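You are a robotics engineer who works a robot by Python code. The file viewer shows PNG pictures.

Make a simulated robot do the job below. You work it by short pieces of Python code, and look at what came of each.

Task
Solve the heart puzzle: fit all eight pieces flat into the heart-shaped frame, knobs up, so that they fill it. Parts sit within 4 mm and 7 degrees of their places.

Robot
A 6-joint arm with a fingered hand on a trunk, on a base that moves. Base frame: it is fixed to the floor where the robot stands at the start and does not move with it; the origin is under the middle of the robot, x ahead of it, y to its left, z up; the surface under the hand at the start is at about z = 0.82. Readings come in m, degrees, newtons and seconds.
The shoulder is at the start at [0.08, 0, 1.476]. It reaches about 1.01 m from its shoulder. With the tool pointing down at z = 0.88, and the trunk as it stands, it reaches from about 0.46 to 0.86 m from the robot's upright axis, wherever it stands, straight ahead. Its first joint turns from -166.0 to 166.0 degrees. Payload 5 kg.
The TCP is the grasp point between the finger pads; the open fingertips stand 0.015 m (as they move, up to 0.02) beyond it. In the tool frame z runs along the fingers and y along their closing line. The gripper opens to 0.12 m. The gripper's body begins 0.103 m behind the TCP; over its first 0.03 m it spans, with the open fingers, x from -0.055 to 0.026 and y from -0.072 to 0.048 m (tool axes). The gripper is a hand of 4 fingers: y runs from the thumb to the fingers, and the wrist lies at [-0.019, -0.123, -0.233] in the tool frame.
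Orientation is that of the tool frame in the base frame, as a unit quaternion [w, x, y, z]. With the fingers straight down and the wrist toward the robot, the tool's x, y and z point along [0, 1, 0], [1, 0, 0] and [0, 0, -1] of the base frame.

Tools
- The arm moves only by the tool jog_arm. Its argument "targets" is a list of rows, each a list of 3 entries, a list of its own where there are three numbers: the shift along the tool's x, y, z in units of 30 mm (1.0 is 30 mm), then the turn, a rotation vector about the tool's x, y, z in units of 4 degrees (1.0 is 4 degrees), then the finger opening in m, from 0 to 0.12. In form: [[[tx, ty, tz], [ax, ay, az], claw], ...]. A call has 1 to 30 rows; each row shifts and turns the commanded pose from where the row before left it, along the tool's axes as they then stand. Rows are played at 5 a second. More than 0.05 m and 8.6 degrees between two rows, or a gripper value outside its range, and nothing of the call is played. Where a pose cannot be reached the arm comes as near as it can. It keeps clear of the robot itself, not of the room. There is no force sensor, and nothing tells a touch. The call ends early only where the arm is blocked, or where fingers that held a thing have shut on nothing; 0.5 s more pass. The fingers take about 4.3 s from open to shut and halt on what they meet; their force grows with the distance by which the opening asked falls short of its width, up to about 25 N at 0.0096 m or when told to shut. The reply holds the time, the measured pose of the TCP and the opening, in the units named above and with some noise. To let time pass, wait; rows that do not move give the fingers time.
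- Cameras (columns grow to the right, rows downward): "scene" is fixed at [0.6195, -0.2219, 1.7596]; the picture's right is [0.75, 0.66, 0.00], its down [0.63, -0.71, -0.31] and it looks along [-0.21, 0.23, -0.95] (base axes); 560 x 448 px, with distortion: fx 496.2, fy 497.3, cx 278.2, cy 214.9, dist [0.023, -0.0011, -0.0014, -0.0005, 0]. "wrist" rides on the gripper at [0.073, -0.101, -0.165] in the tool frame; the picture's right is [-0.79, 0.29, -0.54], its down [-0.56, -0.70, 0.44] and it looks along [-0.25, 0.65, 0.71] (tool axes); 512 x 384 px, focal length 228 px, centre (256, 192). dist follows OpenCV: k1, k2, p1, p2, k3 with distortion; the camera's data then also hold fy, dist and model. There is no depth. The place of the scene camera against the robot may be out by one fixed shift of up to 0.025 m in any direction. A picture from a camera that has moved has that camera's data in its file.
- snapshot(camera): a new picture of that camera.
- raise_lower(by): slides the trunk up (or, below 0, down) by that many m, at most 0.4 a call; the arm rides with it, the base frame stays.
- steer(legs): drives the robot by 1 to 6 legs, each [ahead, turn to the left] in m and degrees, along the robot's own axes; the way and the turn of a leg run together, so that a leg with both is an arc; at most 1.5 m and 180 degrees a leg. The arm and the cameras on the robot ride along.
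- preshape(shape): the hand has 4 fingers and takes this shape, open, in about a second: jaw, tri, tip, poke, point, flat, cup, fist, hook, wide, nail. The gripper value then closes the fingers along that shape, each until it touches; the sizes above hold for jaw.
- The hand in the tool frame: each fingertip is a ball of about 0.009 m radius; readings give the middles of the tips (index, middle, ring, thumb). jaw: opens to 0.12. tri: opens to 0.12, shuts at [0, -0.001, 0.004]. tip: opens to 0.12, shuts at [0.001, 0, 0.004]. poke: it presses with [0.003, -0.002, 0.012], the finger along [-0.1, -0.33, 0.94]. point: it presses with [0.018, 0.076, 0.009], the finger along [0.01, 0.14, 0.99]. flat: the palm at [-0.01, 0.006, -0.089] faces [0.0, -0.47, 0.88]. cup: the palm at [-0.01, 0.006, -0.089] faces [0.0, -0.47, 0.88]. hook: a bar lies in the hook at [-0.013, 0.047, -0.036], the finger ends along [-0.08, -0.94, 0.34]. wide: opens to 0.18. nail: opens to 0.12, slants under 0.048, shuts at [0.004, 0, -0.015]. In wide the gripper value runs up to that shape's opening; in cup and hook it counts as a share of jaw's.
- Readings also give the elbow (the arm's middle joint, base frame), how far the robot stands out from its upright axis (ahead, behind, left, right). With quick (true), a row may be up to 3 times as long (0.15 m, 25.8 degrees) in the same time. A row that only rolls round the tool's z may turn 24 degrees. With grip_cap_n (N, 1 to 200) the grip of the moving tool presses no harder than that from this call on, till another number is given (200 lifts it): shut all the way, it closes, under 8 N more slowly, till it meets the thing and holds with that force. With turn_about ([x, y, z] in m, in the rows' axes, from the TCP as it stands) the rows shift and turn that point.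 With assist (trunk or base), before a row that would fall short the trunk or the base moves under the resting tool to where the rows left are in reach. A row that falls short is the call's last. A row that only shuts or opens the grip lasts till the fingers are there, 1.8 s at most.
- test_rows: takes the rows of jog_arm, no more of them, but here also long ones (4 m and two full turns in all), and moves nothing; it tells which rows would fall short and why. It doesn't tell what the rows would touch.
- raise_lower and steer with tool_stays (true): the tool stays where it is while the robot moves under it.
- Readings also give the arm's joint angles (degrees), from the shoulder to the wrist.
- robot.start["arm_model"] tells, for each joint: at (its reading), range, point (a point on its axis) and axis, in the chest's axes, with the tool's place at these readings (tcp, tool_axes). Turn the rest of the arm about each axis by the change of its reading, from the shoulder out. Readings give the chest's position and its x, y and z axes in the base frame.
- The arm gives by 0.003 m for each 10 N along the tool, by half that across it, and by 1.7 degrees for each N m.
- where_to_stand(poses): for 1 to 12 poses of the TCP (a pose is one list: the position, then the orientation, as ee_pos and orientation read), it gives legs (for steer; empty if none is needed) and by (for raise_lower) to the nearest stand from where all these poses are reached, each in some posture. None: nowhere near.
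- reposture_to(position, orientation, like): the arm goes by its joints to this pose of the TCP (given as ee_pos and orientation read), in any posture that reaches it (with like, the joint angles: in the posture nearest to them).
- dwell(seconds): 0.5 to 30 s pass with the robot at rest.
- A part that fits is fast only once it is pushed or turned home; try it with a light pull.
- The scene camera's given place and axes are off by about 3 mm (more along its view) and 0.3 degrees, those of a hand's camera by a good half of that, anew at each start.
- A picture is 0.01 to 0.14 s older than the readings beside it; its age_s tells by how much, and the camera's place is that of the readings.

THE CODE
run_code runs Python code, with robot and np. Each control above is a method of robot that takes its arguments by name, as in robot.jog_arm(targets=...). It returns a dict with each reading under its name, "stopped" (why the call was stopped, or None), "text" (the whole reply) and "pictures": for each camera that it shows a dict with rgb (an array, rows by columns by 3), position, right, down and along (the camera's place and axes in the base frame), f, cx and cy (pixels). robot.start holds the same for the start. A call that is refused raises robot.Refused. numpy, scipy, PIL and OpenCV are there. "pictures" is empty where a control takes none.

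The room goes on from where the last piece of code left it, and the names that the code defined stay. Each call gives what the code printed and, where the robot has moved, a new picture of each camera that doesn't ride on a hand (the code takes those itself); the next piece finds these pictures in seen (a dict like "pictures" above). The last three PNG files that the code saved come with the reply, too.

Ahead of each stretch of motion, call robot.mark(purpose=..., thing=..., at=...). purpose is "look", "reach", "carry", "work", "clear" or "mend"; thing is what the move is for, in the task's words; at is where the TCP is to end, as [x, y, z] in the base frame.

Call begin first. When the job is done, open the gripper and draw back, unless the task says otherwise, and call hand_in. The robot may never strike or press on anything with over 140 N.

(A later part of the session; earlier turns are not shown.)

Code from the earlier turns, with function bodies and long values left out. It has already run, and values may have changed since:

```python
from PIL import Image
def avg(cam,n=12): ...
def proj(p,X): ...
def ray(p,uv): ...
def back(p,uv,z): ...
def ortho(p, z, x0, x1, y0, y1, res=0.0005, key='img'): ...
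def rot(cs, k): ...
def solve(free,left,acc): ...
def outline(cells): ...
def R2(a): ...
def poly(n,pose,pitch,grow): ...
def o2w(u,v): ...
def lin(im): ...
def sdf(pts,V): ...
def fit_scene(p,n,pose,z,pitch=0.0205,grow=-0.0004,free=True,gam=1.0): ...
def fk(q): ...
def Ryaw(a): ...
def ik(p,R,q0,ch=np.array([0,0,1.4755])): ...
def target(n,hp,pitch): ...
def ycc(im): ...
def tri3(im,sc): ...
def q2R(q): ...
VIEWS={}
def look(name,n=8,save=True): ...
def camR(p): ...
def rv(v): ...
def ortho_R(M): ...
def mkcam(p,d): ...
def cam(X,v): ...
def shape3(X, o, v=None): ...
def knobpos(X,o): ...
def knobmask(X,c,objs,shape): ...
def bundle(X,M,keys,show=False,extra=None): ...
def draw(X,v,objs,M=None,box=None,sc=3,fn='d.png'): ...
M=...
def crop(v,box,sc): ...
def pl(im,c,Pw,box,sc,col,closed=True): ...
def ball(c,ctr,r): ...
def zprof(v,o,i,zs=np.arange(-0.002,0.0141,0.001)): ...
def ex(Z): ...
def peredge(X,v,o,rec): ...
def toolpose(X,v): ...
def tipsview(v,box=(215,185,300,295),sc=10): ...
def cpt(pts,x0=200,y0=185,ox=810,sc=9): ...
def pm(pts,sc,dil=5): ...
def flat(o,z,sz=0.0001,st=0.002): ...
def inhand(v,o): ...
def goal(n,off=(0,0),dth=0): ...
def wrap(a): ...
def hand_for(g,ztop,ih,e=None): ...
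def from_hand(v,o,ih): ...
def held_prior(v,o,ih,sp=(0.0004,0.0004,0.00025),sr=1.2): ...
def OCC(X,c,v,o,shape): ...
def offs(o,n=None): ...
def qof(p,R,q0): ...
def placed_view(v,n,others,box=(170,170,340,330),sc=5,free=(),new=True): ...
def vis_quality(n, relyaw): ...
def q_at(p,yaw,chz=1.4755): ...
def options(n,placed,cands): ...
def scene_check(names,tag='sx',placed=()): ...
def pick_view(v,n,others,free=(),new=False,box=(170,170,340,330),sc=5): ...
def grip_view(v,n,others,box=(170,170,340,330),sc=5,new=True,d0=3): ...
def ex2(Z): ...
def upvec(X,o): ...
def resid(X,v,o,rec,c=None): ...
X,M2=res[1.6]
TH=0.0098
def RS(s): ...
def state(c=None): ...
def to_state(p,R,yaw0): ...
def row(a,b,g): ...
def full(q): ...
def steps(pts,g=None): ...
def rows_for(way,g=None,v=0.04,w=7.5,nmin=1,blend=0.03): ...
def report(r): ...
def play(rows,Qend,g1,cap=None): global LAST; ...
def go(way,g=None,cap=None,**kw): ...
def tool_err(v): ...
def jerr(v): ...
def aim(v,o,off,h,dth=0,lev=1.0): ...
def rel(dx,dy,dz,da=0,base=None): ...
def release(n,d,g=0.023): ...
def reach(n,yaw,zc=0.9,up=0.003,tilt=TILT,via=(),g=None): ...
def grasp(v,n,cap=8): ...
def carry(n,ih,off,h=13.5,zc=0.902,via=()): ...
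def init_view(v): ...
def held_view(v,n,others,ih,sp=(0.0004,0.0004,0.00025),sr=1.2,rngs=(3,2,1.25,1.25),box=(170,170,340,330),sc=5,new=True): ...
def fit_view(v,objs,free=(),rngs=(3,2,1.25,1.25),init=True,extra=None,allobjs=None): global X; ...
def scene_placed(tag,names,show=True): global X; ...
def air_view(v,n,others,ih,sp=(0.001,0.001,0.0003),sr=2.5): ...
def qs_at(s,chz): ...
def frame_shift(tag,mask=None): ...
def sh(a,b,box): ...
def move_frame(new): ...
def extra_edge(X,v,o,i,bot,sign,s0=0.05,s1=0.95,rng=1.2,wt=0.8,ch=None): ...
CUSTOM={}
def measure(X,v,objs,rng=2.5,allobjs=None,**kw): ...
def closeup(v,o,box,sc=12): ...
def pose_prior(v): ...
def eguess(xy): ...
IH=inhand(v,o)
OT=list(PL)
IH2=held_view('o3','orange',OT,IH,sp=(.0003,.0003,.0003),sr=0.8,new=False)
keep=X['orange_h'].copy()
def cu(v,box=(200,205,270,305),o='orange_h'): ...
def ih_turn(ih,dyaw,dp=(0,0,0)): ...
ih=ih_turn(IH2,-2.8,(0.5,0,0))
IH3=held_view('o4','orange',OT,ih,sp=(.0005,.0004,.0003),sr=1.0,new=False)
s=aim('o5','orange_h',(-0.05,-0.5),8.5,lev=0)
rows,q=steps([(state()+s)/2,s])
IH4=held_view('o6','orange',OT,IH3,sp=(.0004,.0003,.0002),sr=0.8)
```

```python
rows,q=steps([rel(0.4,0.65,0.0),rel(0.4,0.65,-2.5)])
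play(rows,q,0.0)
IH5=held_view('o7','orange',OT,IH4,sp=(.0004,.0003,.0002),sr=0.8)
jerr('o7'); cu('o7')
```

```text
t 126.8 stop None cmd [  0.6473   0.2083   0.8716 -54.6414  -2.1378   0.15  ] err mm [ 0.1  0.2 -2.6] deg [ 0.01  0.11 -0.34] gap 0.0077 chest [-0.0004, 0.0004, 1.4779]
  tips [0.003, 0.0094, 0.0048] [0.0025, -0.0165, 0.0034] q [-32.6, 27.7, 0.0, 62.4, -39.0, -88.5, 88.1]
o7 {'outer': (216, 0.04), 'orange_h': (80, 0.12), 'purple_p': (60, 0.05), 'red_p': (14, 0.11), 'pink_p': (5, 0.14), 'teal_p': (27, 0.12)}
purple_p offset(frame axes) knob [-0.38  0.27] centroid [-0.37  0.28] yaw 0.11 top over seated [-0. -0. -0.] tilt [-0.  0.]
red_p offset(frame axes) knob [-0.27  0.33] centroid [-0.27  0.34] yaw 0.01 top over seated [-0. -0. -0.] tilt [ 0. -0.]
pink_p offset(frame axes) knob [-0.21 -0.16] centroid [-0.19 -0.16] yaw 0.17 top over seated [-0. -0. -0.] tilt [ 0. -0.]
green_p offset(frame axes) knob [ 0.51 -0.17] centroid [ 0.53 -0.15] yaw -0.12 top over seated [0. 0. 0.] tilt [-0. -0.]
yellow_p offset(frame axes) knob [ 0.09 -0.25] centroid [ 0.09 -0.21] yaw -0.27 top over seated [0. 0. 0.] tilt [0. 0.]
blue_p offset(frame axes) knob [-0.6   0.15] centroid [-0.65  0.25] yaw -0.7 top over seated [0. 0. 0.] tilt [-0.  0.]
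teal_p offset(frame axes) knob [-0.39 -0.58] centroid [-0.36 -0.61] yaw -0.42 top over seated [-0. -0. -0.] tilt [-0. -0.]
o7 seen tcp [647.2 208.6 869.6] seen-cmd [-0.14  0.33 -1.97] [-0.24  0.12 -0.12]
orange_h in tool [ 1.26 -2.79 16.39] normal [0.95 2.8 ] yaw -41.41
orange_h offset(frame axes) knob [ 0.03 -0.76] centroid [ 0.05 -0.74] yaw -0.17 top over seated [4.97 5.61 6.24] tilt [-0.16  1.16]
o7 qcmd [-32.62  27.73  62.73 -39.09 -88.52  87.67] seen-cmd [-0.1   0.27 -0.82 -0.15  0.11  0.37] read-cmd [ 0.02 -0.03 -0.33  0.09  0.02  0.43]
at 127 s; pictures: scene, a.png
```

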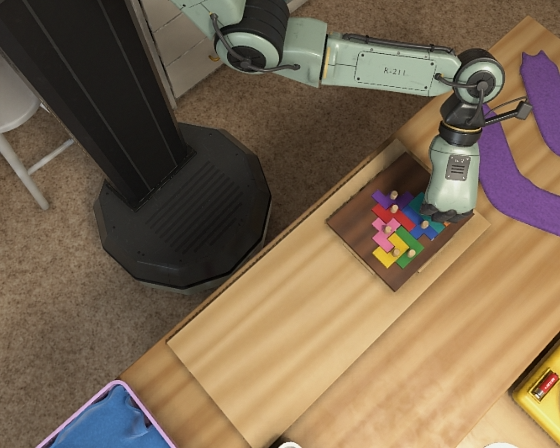

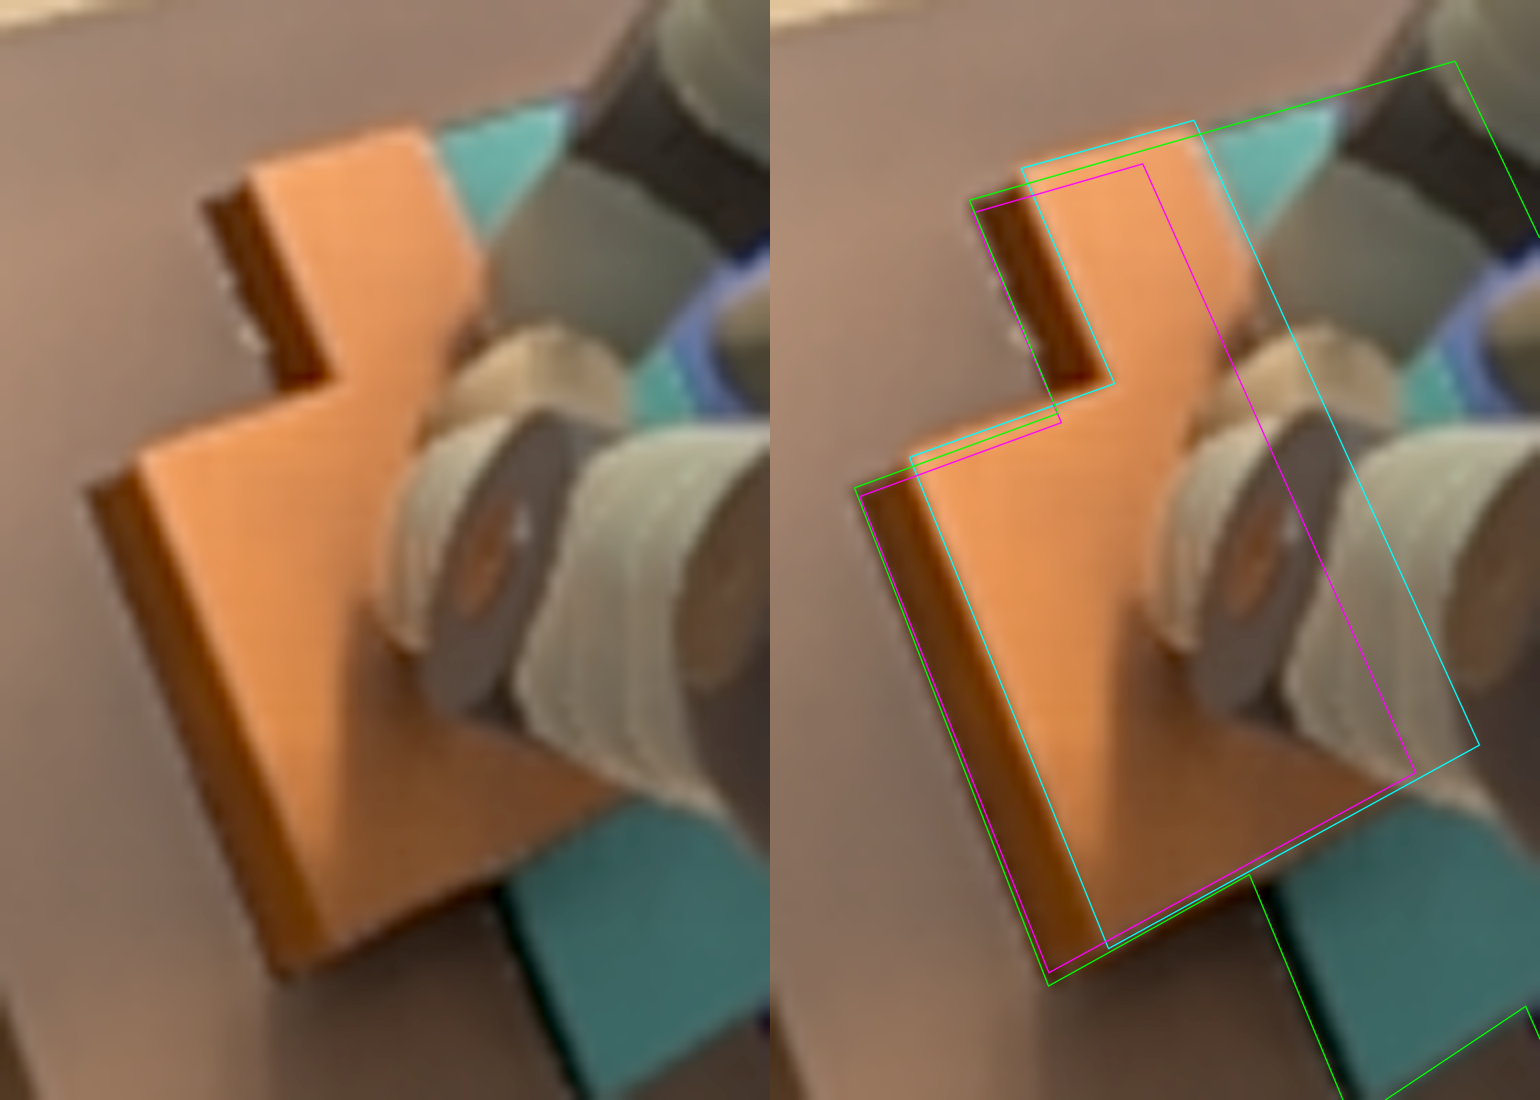

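```python
rows,q=steps([rel(0,0.15,-2.7),rel(0,0.35,-5.3)])
play(rows,q,0.0)
IH6=held_view('o8','orange',OT,IH4,sp=(.0004,.0003,.0002),sr=0.8)
jerr('o8')
```

```text
t 127.6 stop None cmd [  0.6474   0.2086   0.8663 -54.6414  -2.1378   0.15  ] err mm [-0.1 -0.6 -1.1] deg [-0.1   0.07 -0.19] gap 0.0077 chest [-0.0006, 0.0004, 1.4779]
  tips [0.003, 0.0094, 0.0048] [0.0008, -0.0156, 0.0027] q [-32.7, 28.1, 0.0, 60.9, -39.0, -87.7, 88.7]
o8 {'outer': (214, 0.04), 'orange_h': (74, 0.07), 'purple_p': (56, 0.07), 'red_p': (14, 0.09), 'pink_p': (5, 0.15), 'teal_p': (26, 0.05)}
purple_p offset(frame axes) knob [-0.38  0.29] centroid [-0.38  0.3 ] yaw 0.12 top over seated [-0. -0.  0.] tilt [-0.  0.]
red_p offset(frame axes) knob [-0.28  0.34] centroid [-0.27  0.34] yaw 0.0 top over seated [-0. -0. -0.] tilt [ 0. -0.]
pink_p offset(frame axes) knob [-0.2  -0.16] centroid [-0.18 -0.16] yaw 0.17 top over seated [-0. -0. -0.] tilt [-0. -0.]
green_p offset(frame axes) knob [ 0.51 -0.17] centroid [ 0.53 -0.15] yaw -0.12 top over seated [0. 0. 0.] tilt [-0. -0.]
yellow_p offset(frame axes) knob [ 0.09 -0.25] centroid [ 0.09 -0.21] yaw -0.27 top over seated [0. 0. 0.] tilt [0. 0.]
blue_p offset(frame axes) knob [-0.6   0.15] centroid [-0.65  0.25] yaw -0.7 top over seated [0. 0. 0.] tilt [-0.  0.]
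teal_p offset(frame axes) knob [-0.4  -0.55] centroid [-0.37 -0.58] yaw -0.44 top over seated [-0. -0. -0.] tilt [-0. -0.]
o8 seen tcp [648.  209.5 864.6] seen-cmd [ 0.59  0.85 -1.64] [-0.23  0.19 -0.12]
orange_h in tool [ 1.01 -2.85 16.4 ] normal [0.92 2.96] yaw -40.91
orange_h offset(frame axes) knob [0.42 0.1 ] centroid [0.37 0.07] yaw 0.33 top over seated [-0.04  0.64  1.33] tilt [-0.01  1.3 ]
o8 qcmd [-32.64  27.88  61.59 -39.11 -87.77  88.32] seen-cmd [-0.08  0.48 -1.09 -0.1   0.12  0.36] read-cmd [-0.06  0.22 -0.69  0.11  0.07  0.38]
at 128 s; pictures: scene, a.png
```

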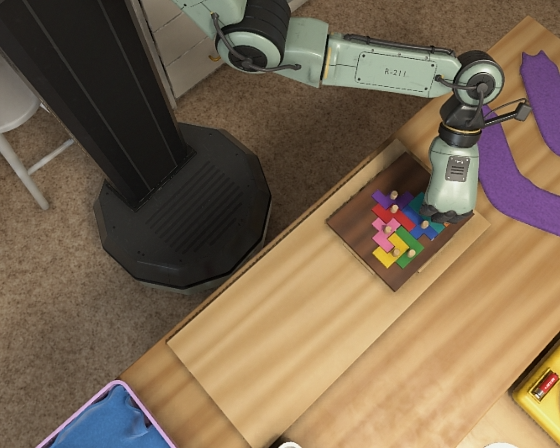

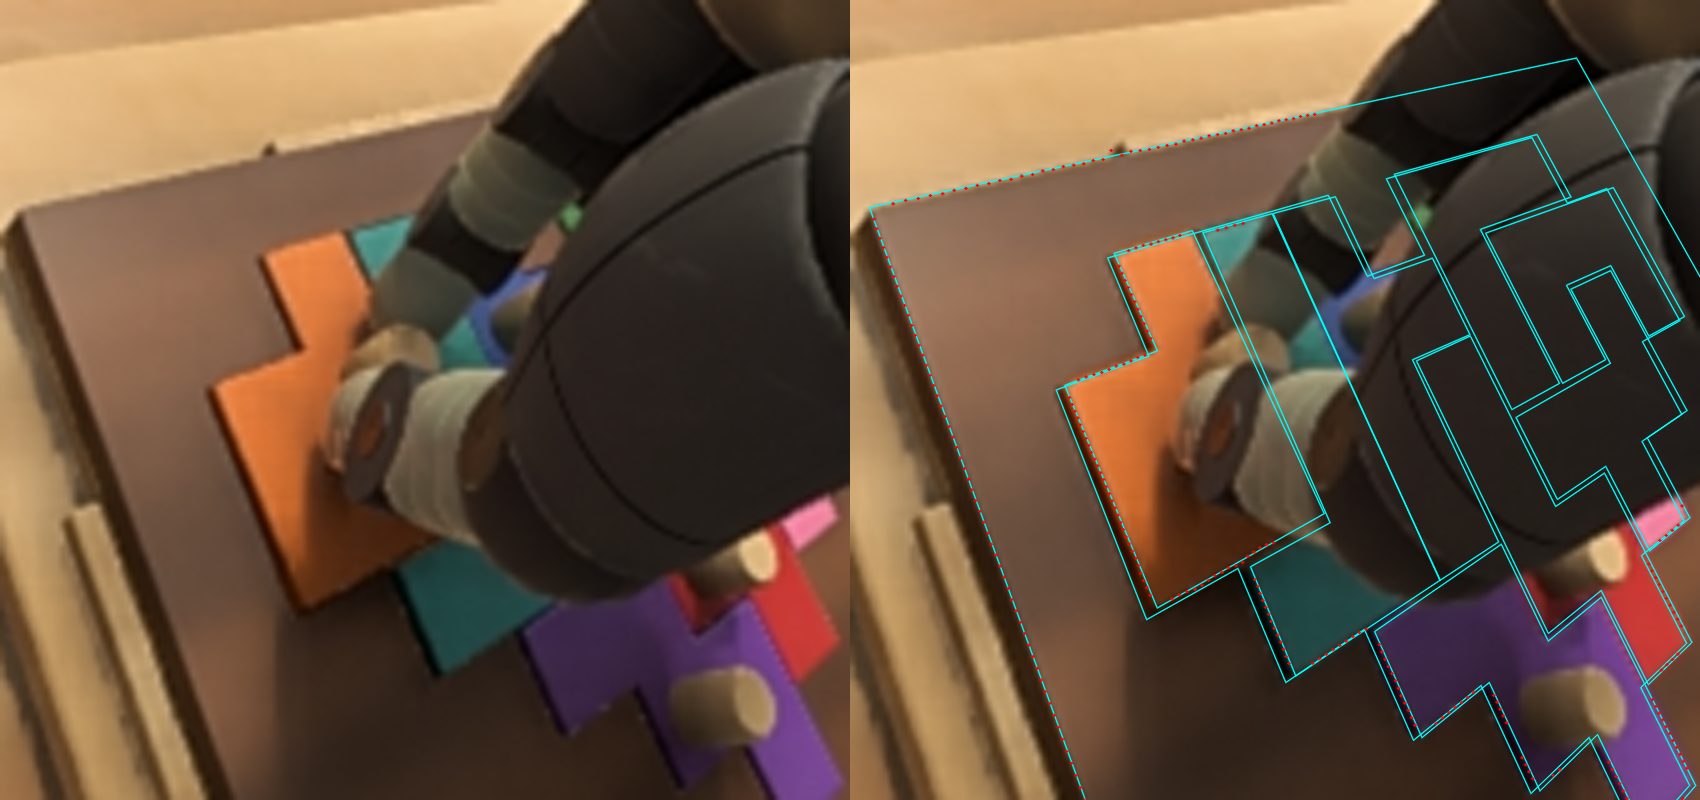

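```python
release('orange',(-0.3,-0.2,-0.5),g=0.026)
CUSTOM['orange_p']=CUSTOM.pop('orange_h')
placed_view('o9','orange',OT)
CUSTOM.clear(); PL=OT+['orange_p']
peredge(X,'o9','orange_p',M['o9']['orange_p'])
```

```text
t 129.6 stop None cmd [  0.6471   0.2084   0.8658 -54.6414  -2.1378   0.15  ] err mm [-0.6  0.3 -2.2] deg [ 0.12  0.14 -0.19] gap 0.03 chest [-0.0006, 0.0003, 1.4779]
  tips [0.0008, 0.0233, 0.005] [-0.0005, -0.0299, 0.004] q [-32.6, 27.9, 0.0, 61.2, -39.0, -87.7, 88.7]
o9 {'outer': (211, 0.04), 'orange_p': (63, 0.1), 'purple_p': (53, 0.07), 'red_p': (13, 0.11), 'teal_p': (16, 0.08)}
o9 seen tcp [647.4 208.9 864.3] seen-cmd [ 0.31  0.51 -1.49] [-0.15  0.18 -0.14]
orange_p offset(frame axes) knob [-0.24  0.12] centroid [-0.25  0.12] yaw 0.08 top over seated [0.09 0.09 0.1 ] tilt [ 0. -0.]
   orange_p 0 5 side 3.0 grad -30 res -0.16 sd 0.17
   orange_p 2 8 side -1.5 grad -45 res -0.15 sd 0.05
   orange_p 3 11 side 3.5 grad -72 res 0.00 sd 0.03
   orange_p 4 10 side -0.9 grad -52 res -0.31 sd 0.08
   orange_p 5 29 side 3.5 grad -50 res -0.04 sd 0.13
at 130 s; pictures: scene, a.png
```

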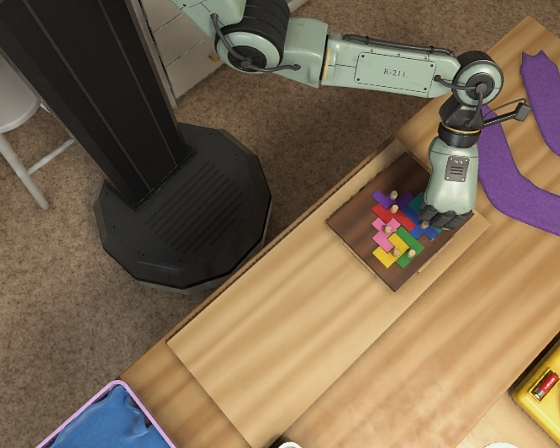

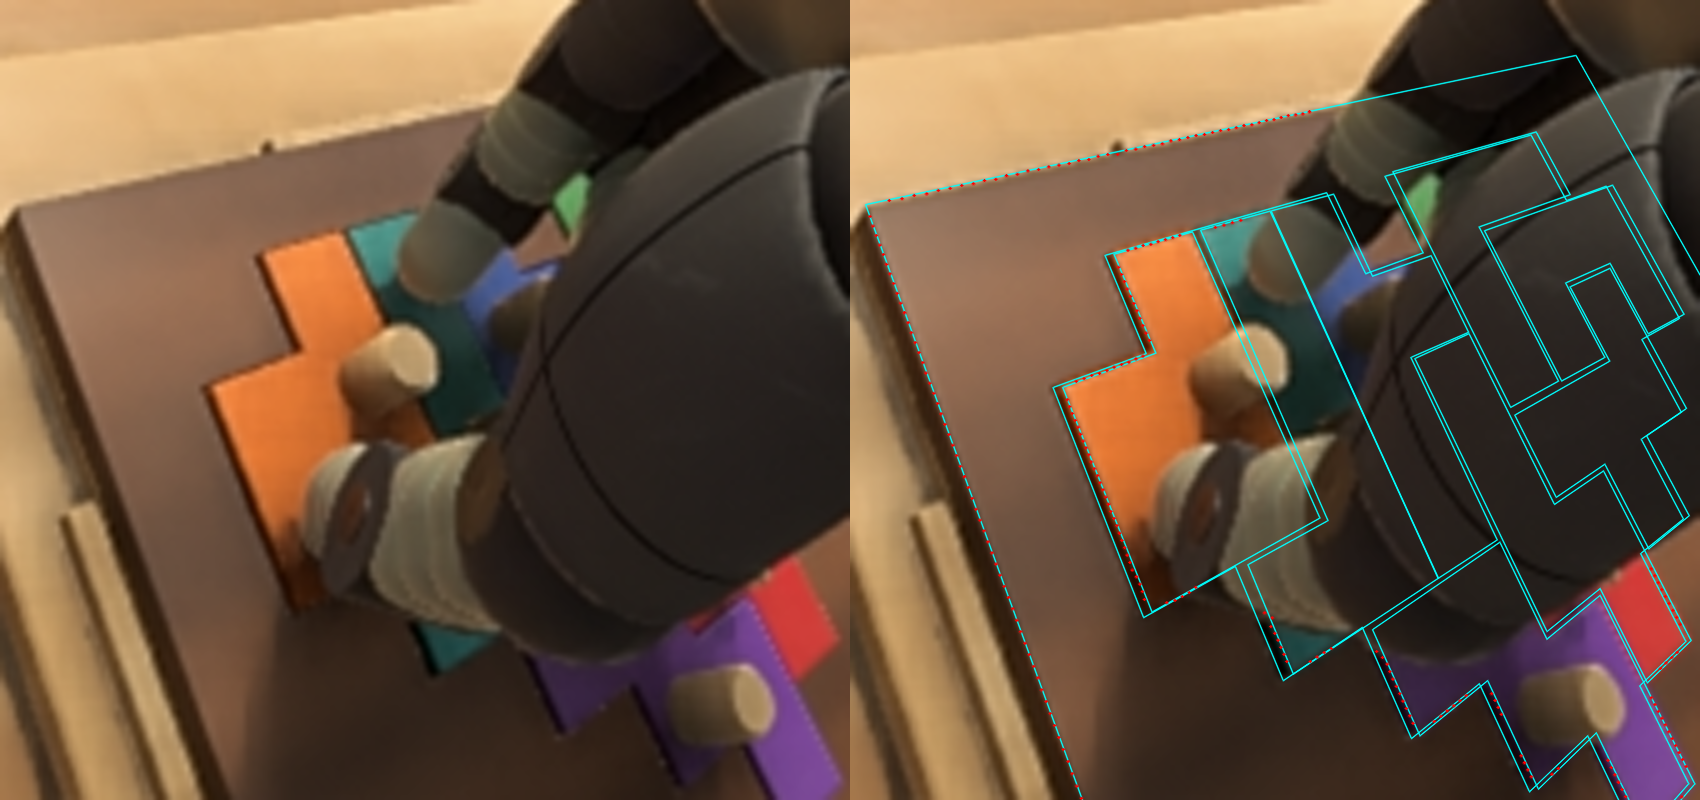

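```python
a=state(); a[2]=0.91
b=np.array([0.55,0.28,1.0,a[3],0,0])
robot.mark(purpose='clear',thing='heart puzzle',at=[0.55,0.28,1.0])
go([a,b],g=0.06,v=0.028,blend=0.015)
look('z1')
scene_placed('s9',PL)
```

```text
t 132.6 stop None cmd [  0.55     0.28     1.     -54.6414   0.       0.    ] err mm [-0.5  1.6 -0.8] deg [-0.07 -0.14 -0.19] gap 0.0602 chest [-0.0003, 0.0003, 1.4779]
  tips [0.0007, 0.0394, 0.0049] [0.0003, -0.0396, 0.0029] q [-44.1, 25.0, 0.0, 89.7, -41.1, -114.6, 81.2]
purple_p offset(frame axes) knob [-0.12  0.14] centroid [-0.11  0.15] yaw 0.08 top over seated [0. 0. 0.] tilt [ 0. -0.]
red_p offset(frame axes) knob [-0.06  0.  ] centroid [-0.07 -0.01] yaw -0.06 top over seated [0. 0. 0.] tilt [-0.  0.]
pink_p offset(frame axes) knob [-0.02  0.  ] centroid [-0.02  0.  ] yaw -0.0 top over seated [0. 0. 0.] tilt [-0.  0.]
green_p offset(frame axes) knob [0.37 0.01] centroid [0.37 0.02] yaw -0.04 top over seated [-0.  0.  0.] tilt [-0. -0.]
yellow_p offset(frame axes) knob [0.14 0.  ] centroid [ 0.14 -0.02] yaw 0.11 top over seated [-0. -0. -0.] tilt [0. 0.]
blue_p offset(frame axes) knob [-0.08 -0.  ] centroid [-0.07 -0.01] yaw 0.09 top over seated [-0. -0. -0.] tilt [0. 0.]
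teal_p offset(frame axes) knob [-0.19 -0.09] centroid [-0.2  -0.08] yaw 0.13 top over seated [-0. -0. -0.] tilt [-0. -0.]
orange_p offset(frame axes) knob [0.19 0.1 ] centroid [0.18 0.09] yaw 0.07 top over seated [0. 0. 0.] tilt [ 0. -0.]
at 133 s; pictures: scene, w.png, s.png
```

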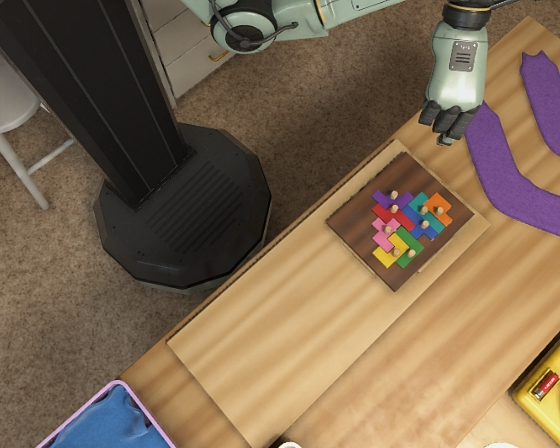

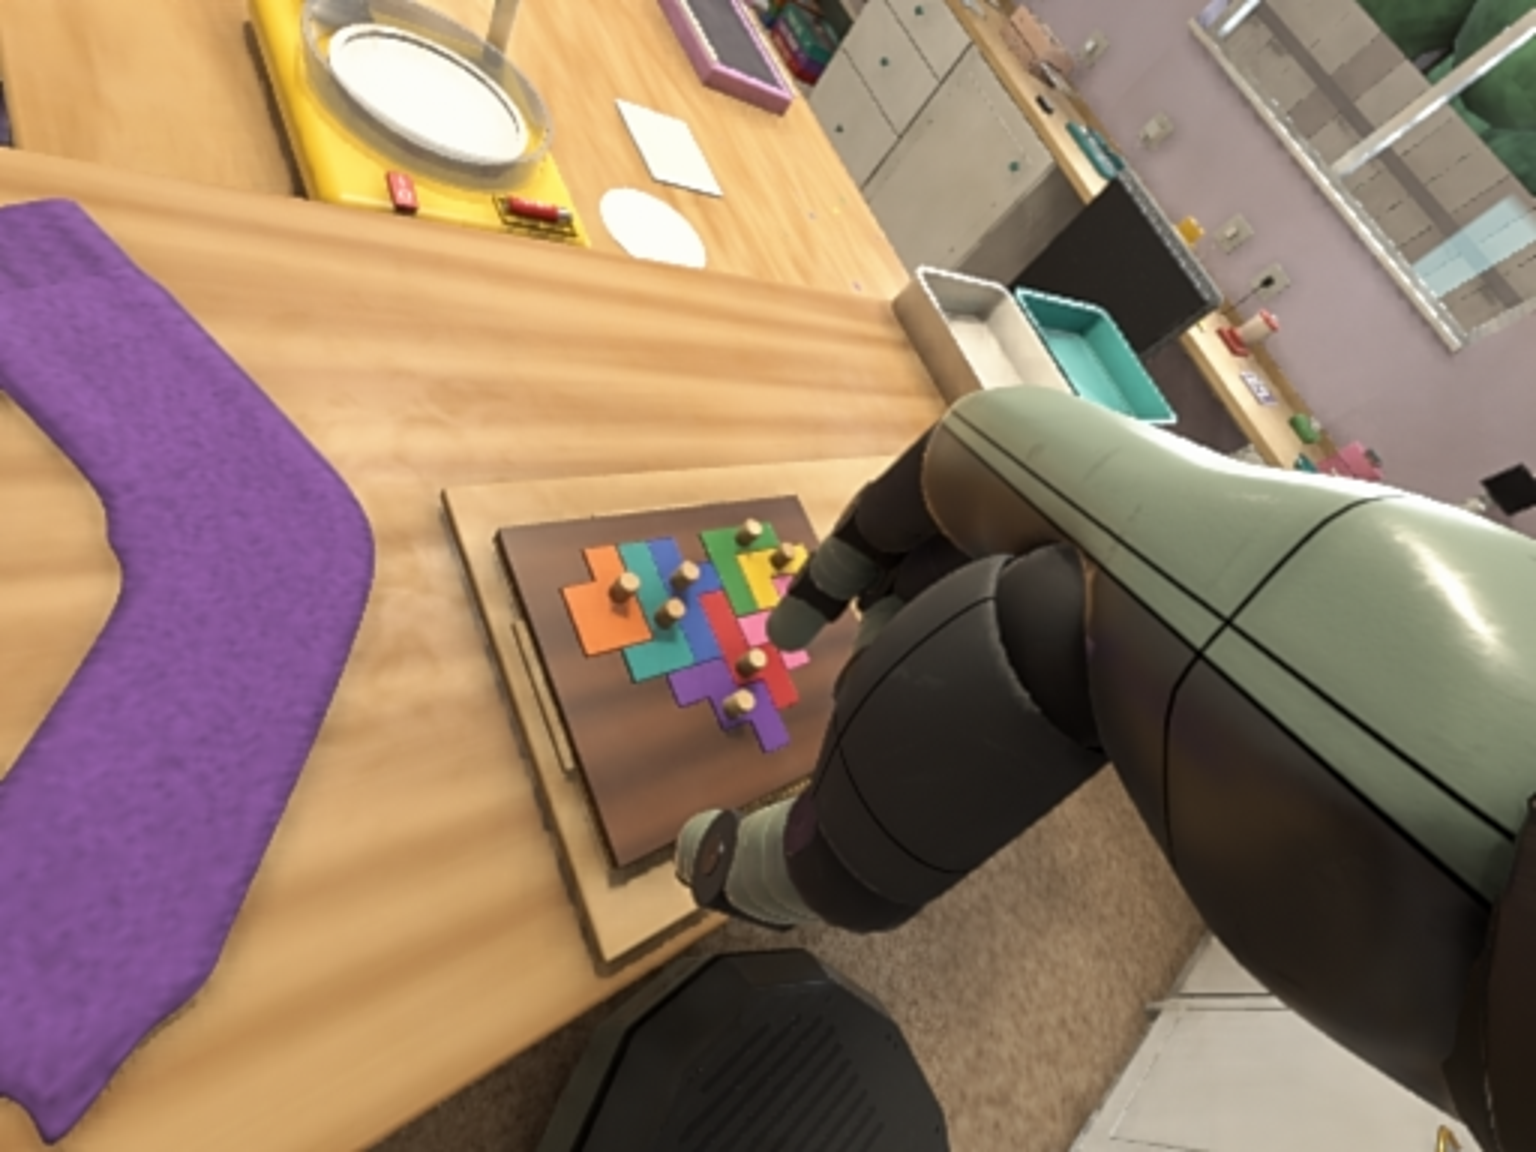

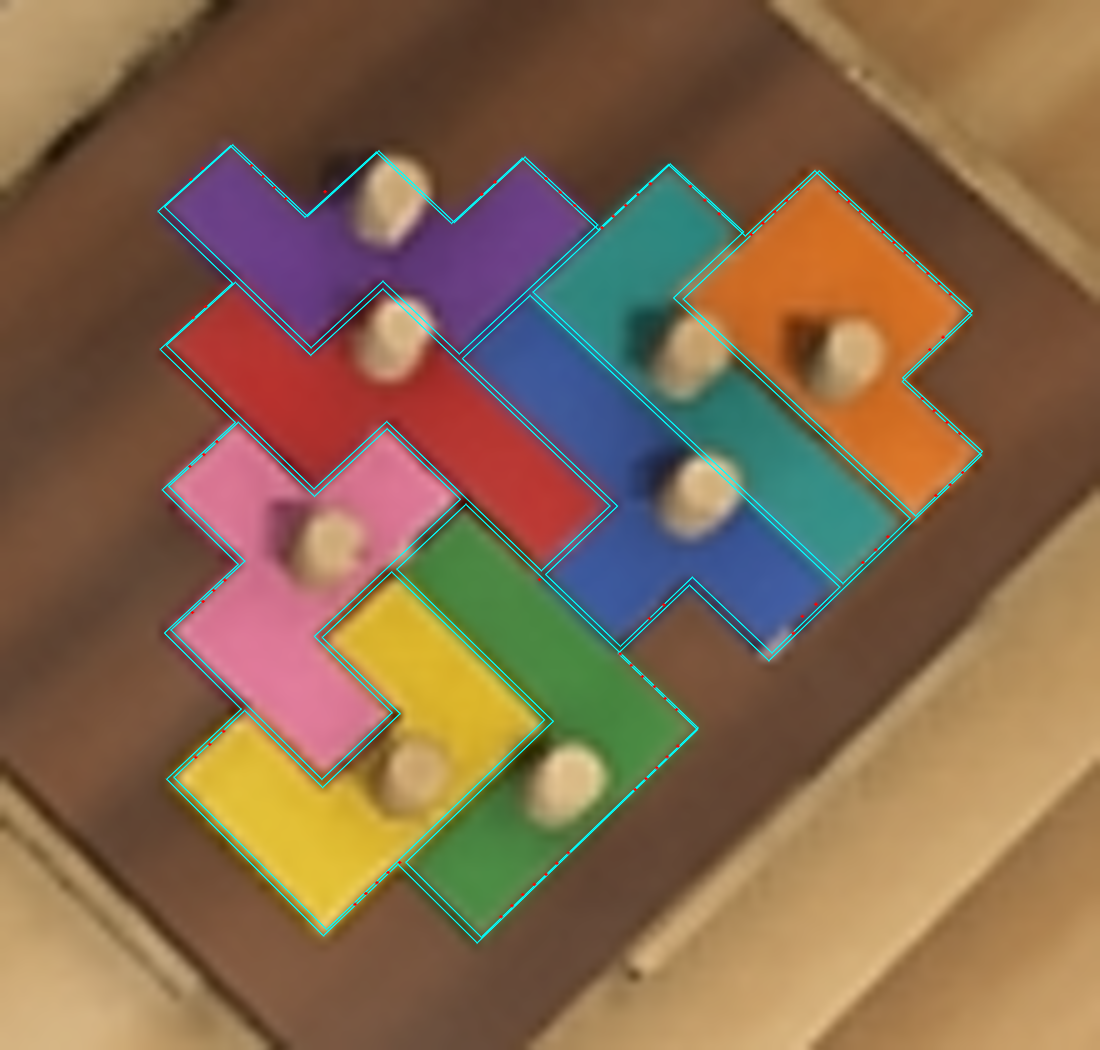

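```python
s0=robot.start['pictures']['scene']['rgb']; s1=np.clip(VIEWS['s9']['img'],0,255).astype(np.uint8)
d=np.clip(np.abs(s0.astype(int)-s1)*3,0,255).astype(np.uint8)
Image.fromarray(np.hstack([s0,s1,d])).save('d.png')
Image.fromarray(crop('z1',(170,160,290,265),10)).save('e.png')
```

```text
at 133 s; pictures: d.png, e.png
```

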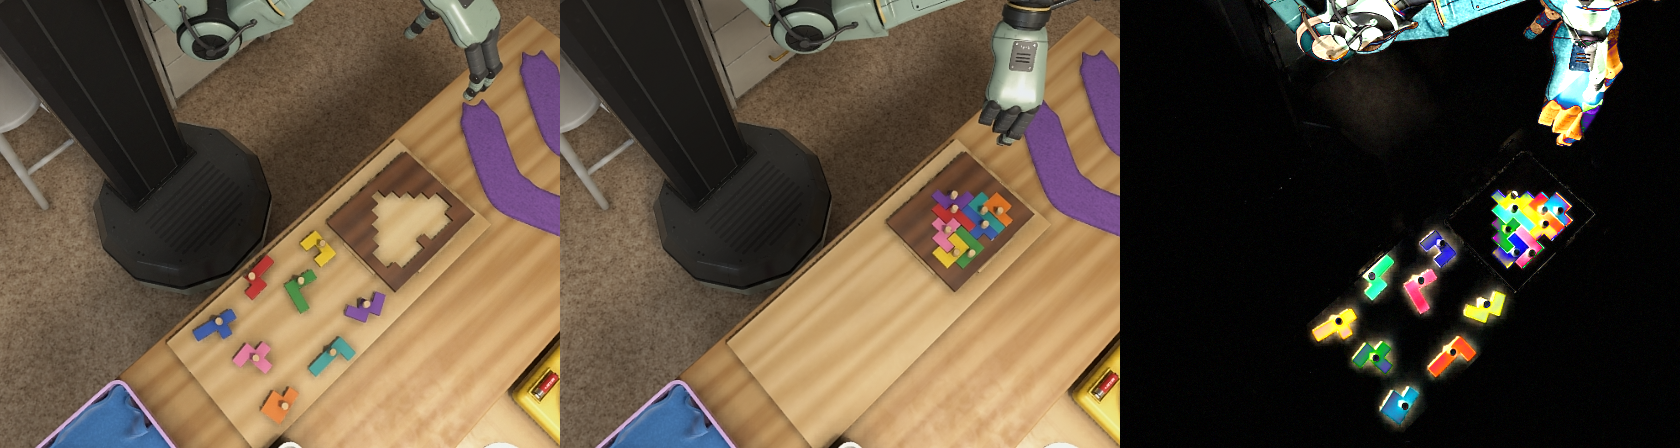

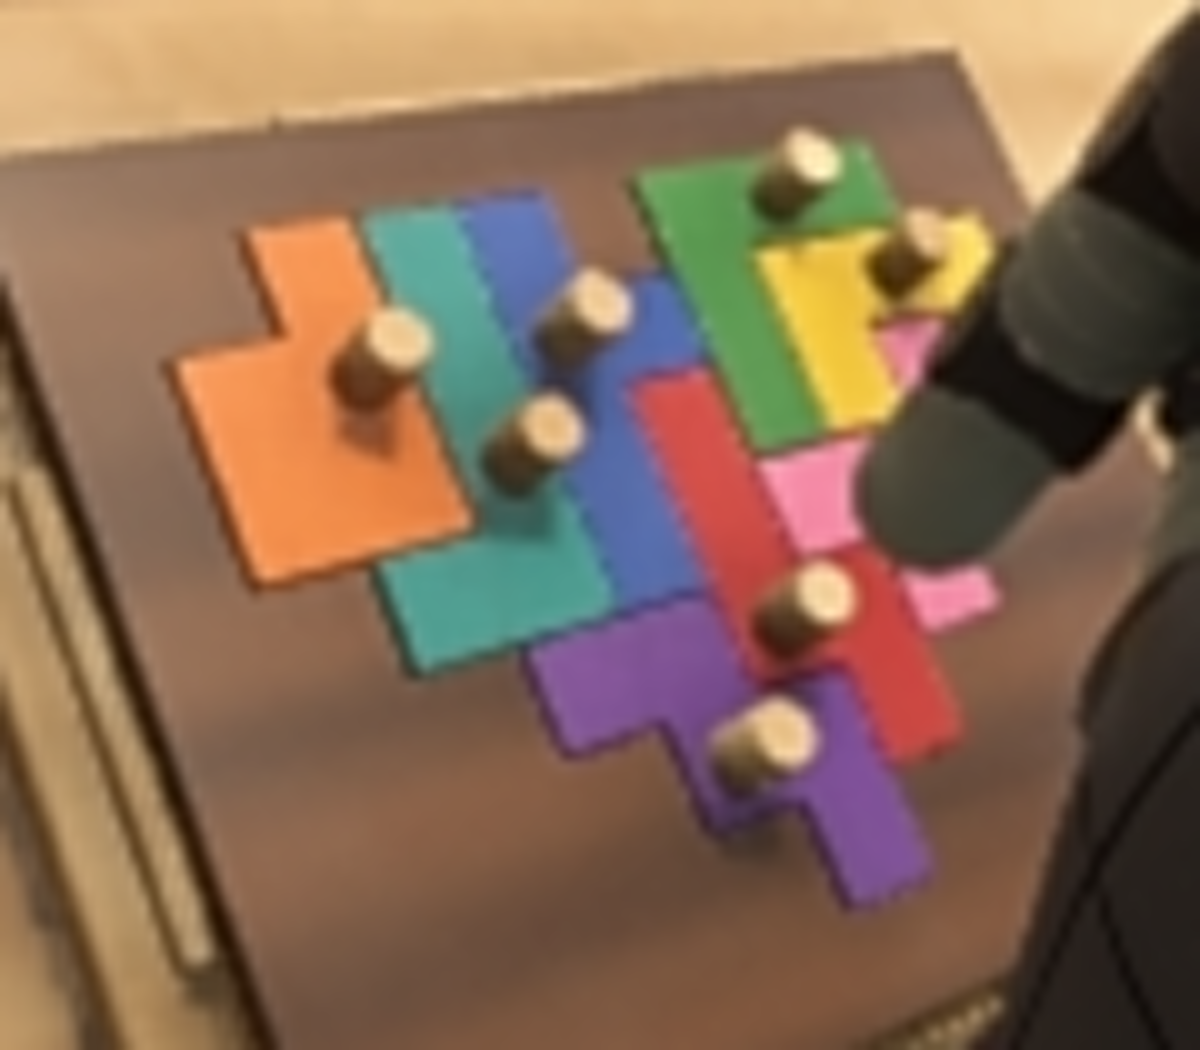

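Request:
hand_in()

```text
Handed in.
```

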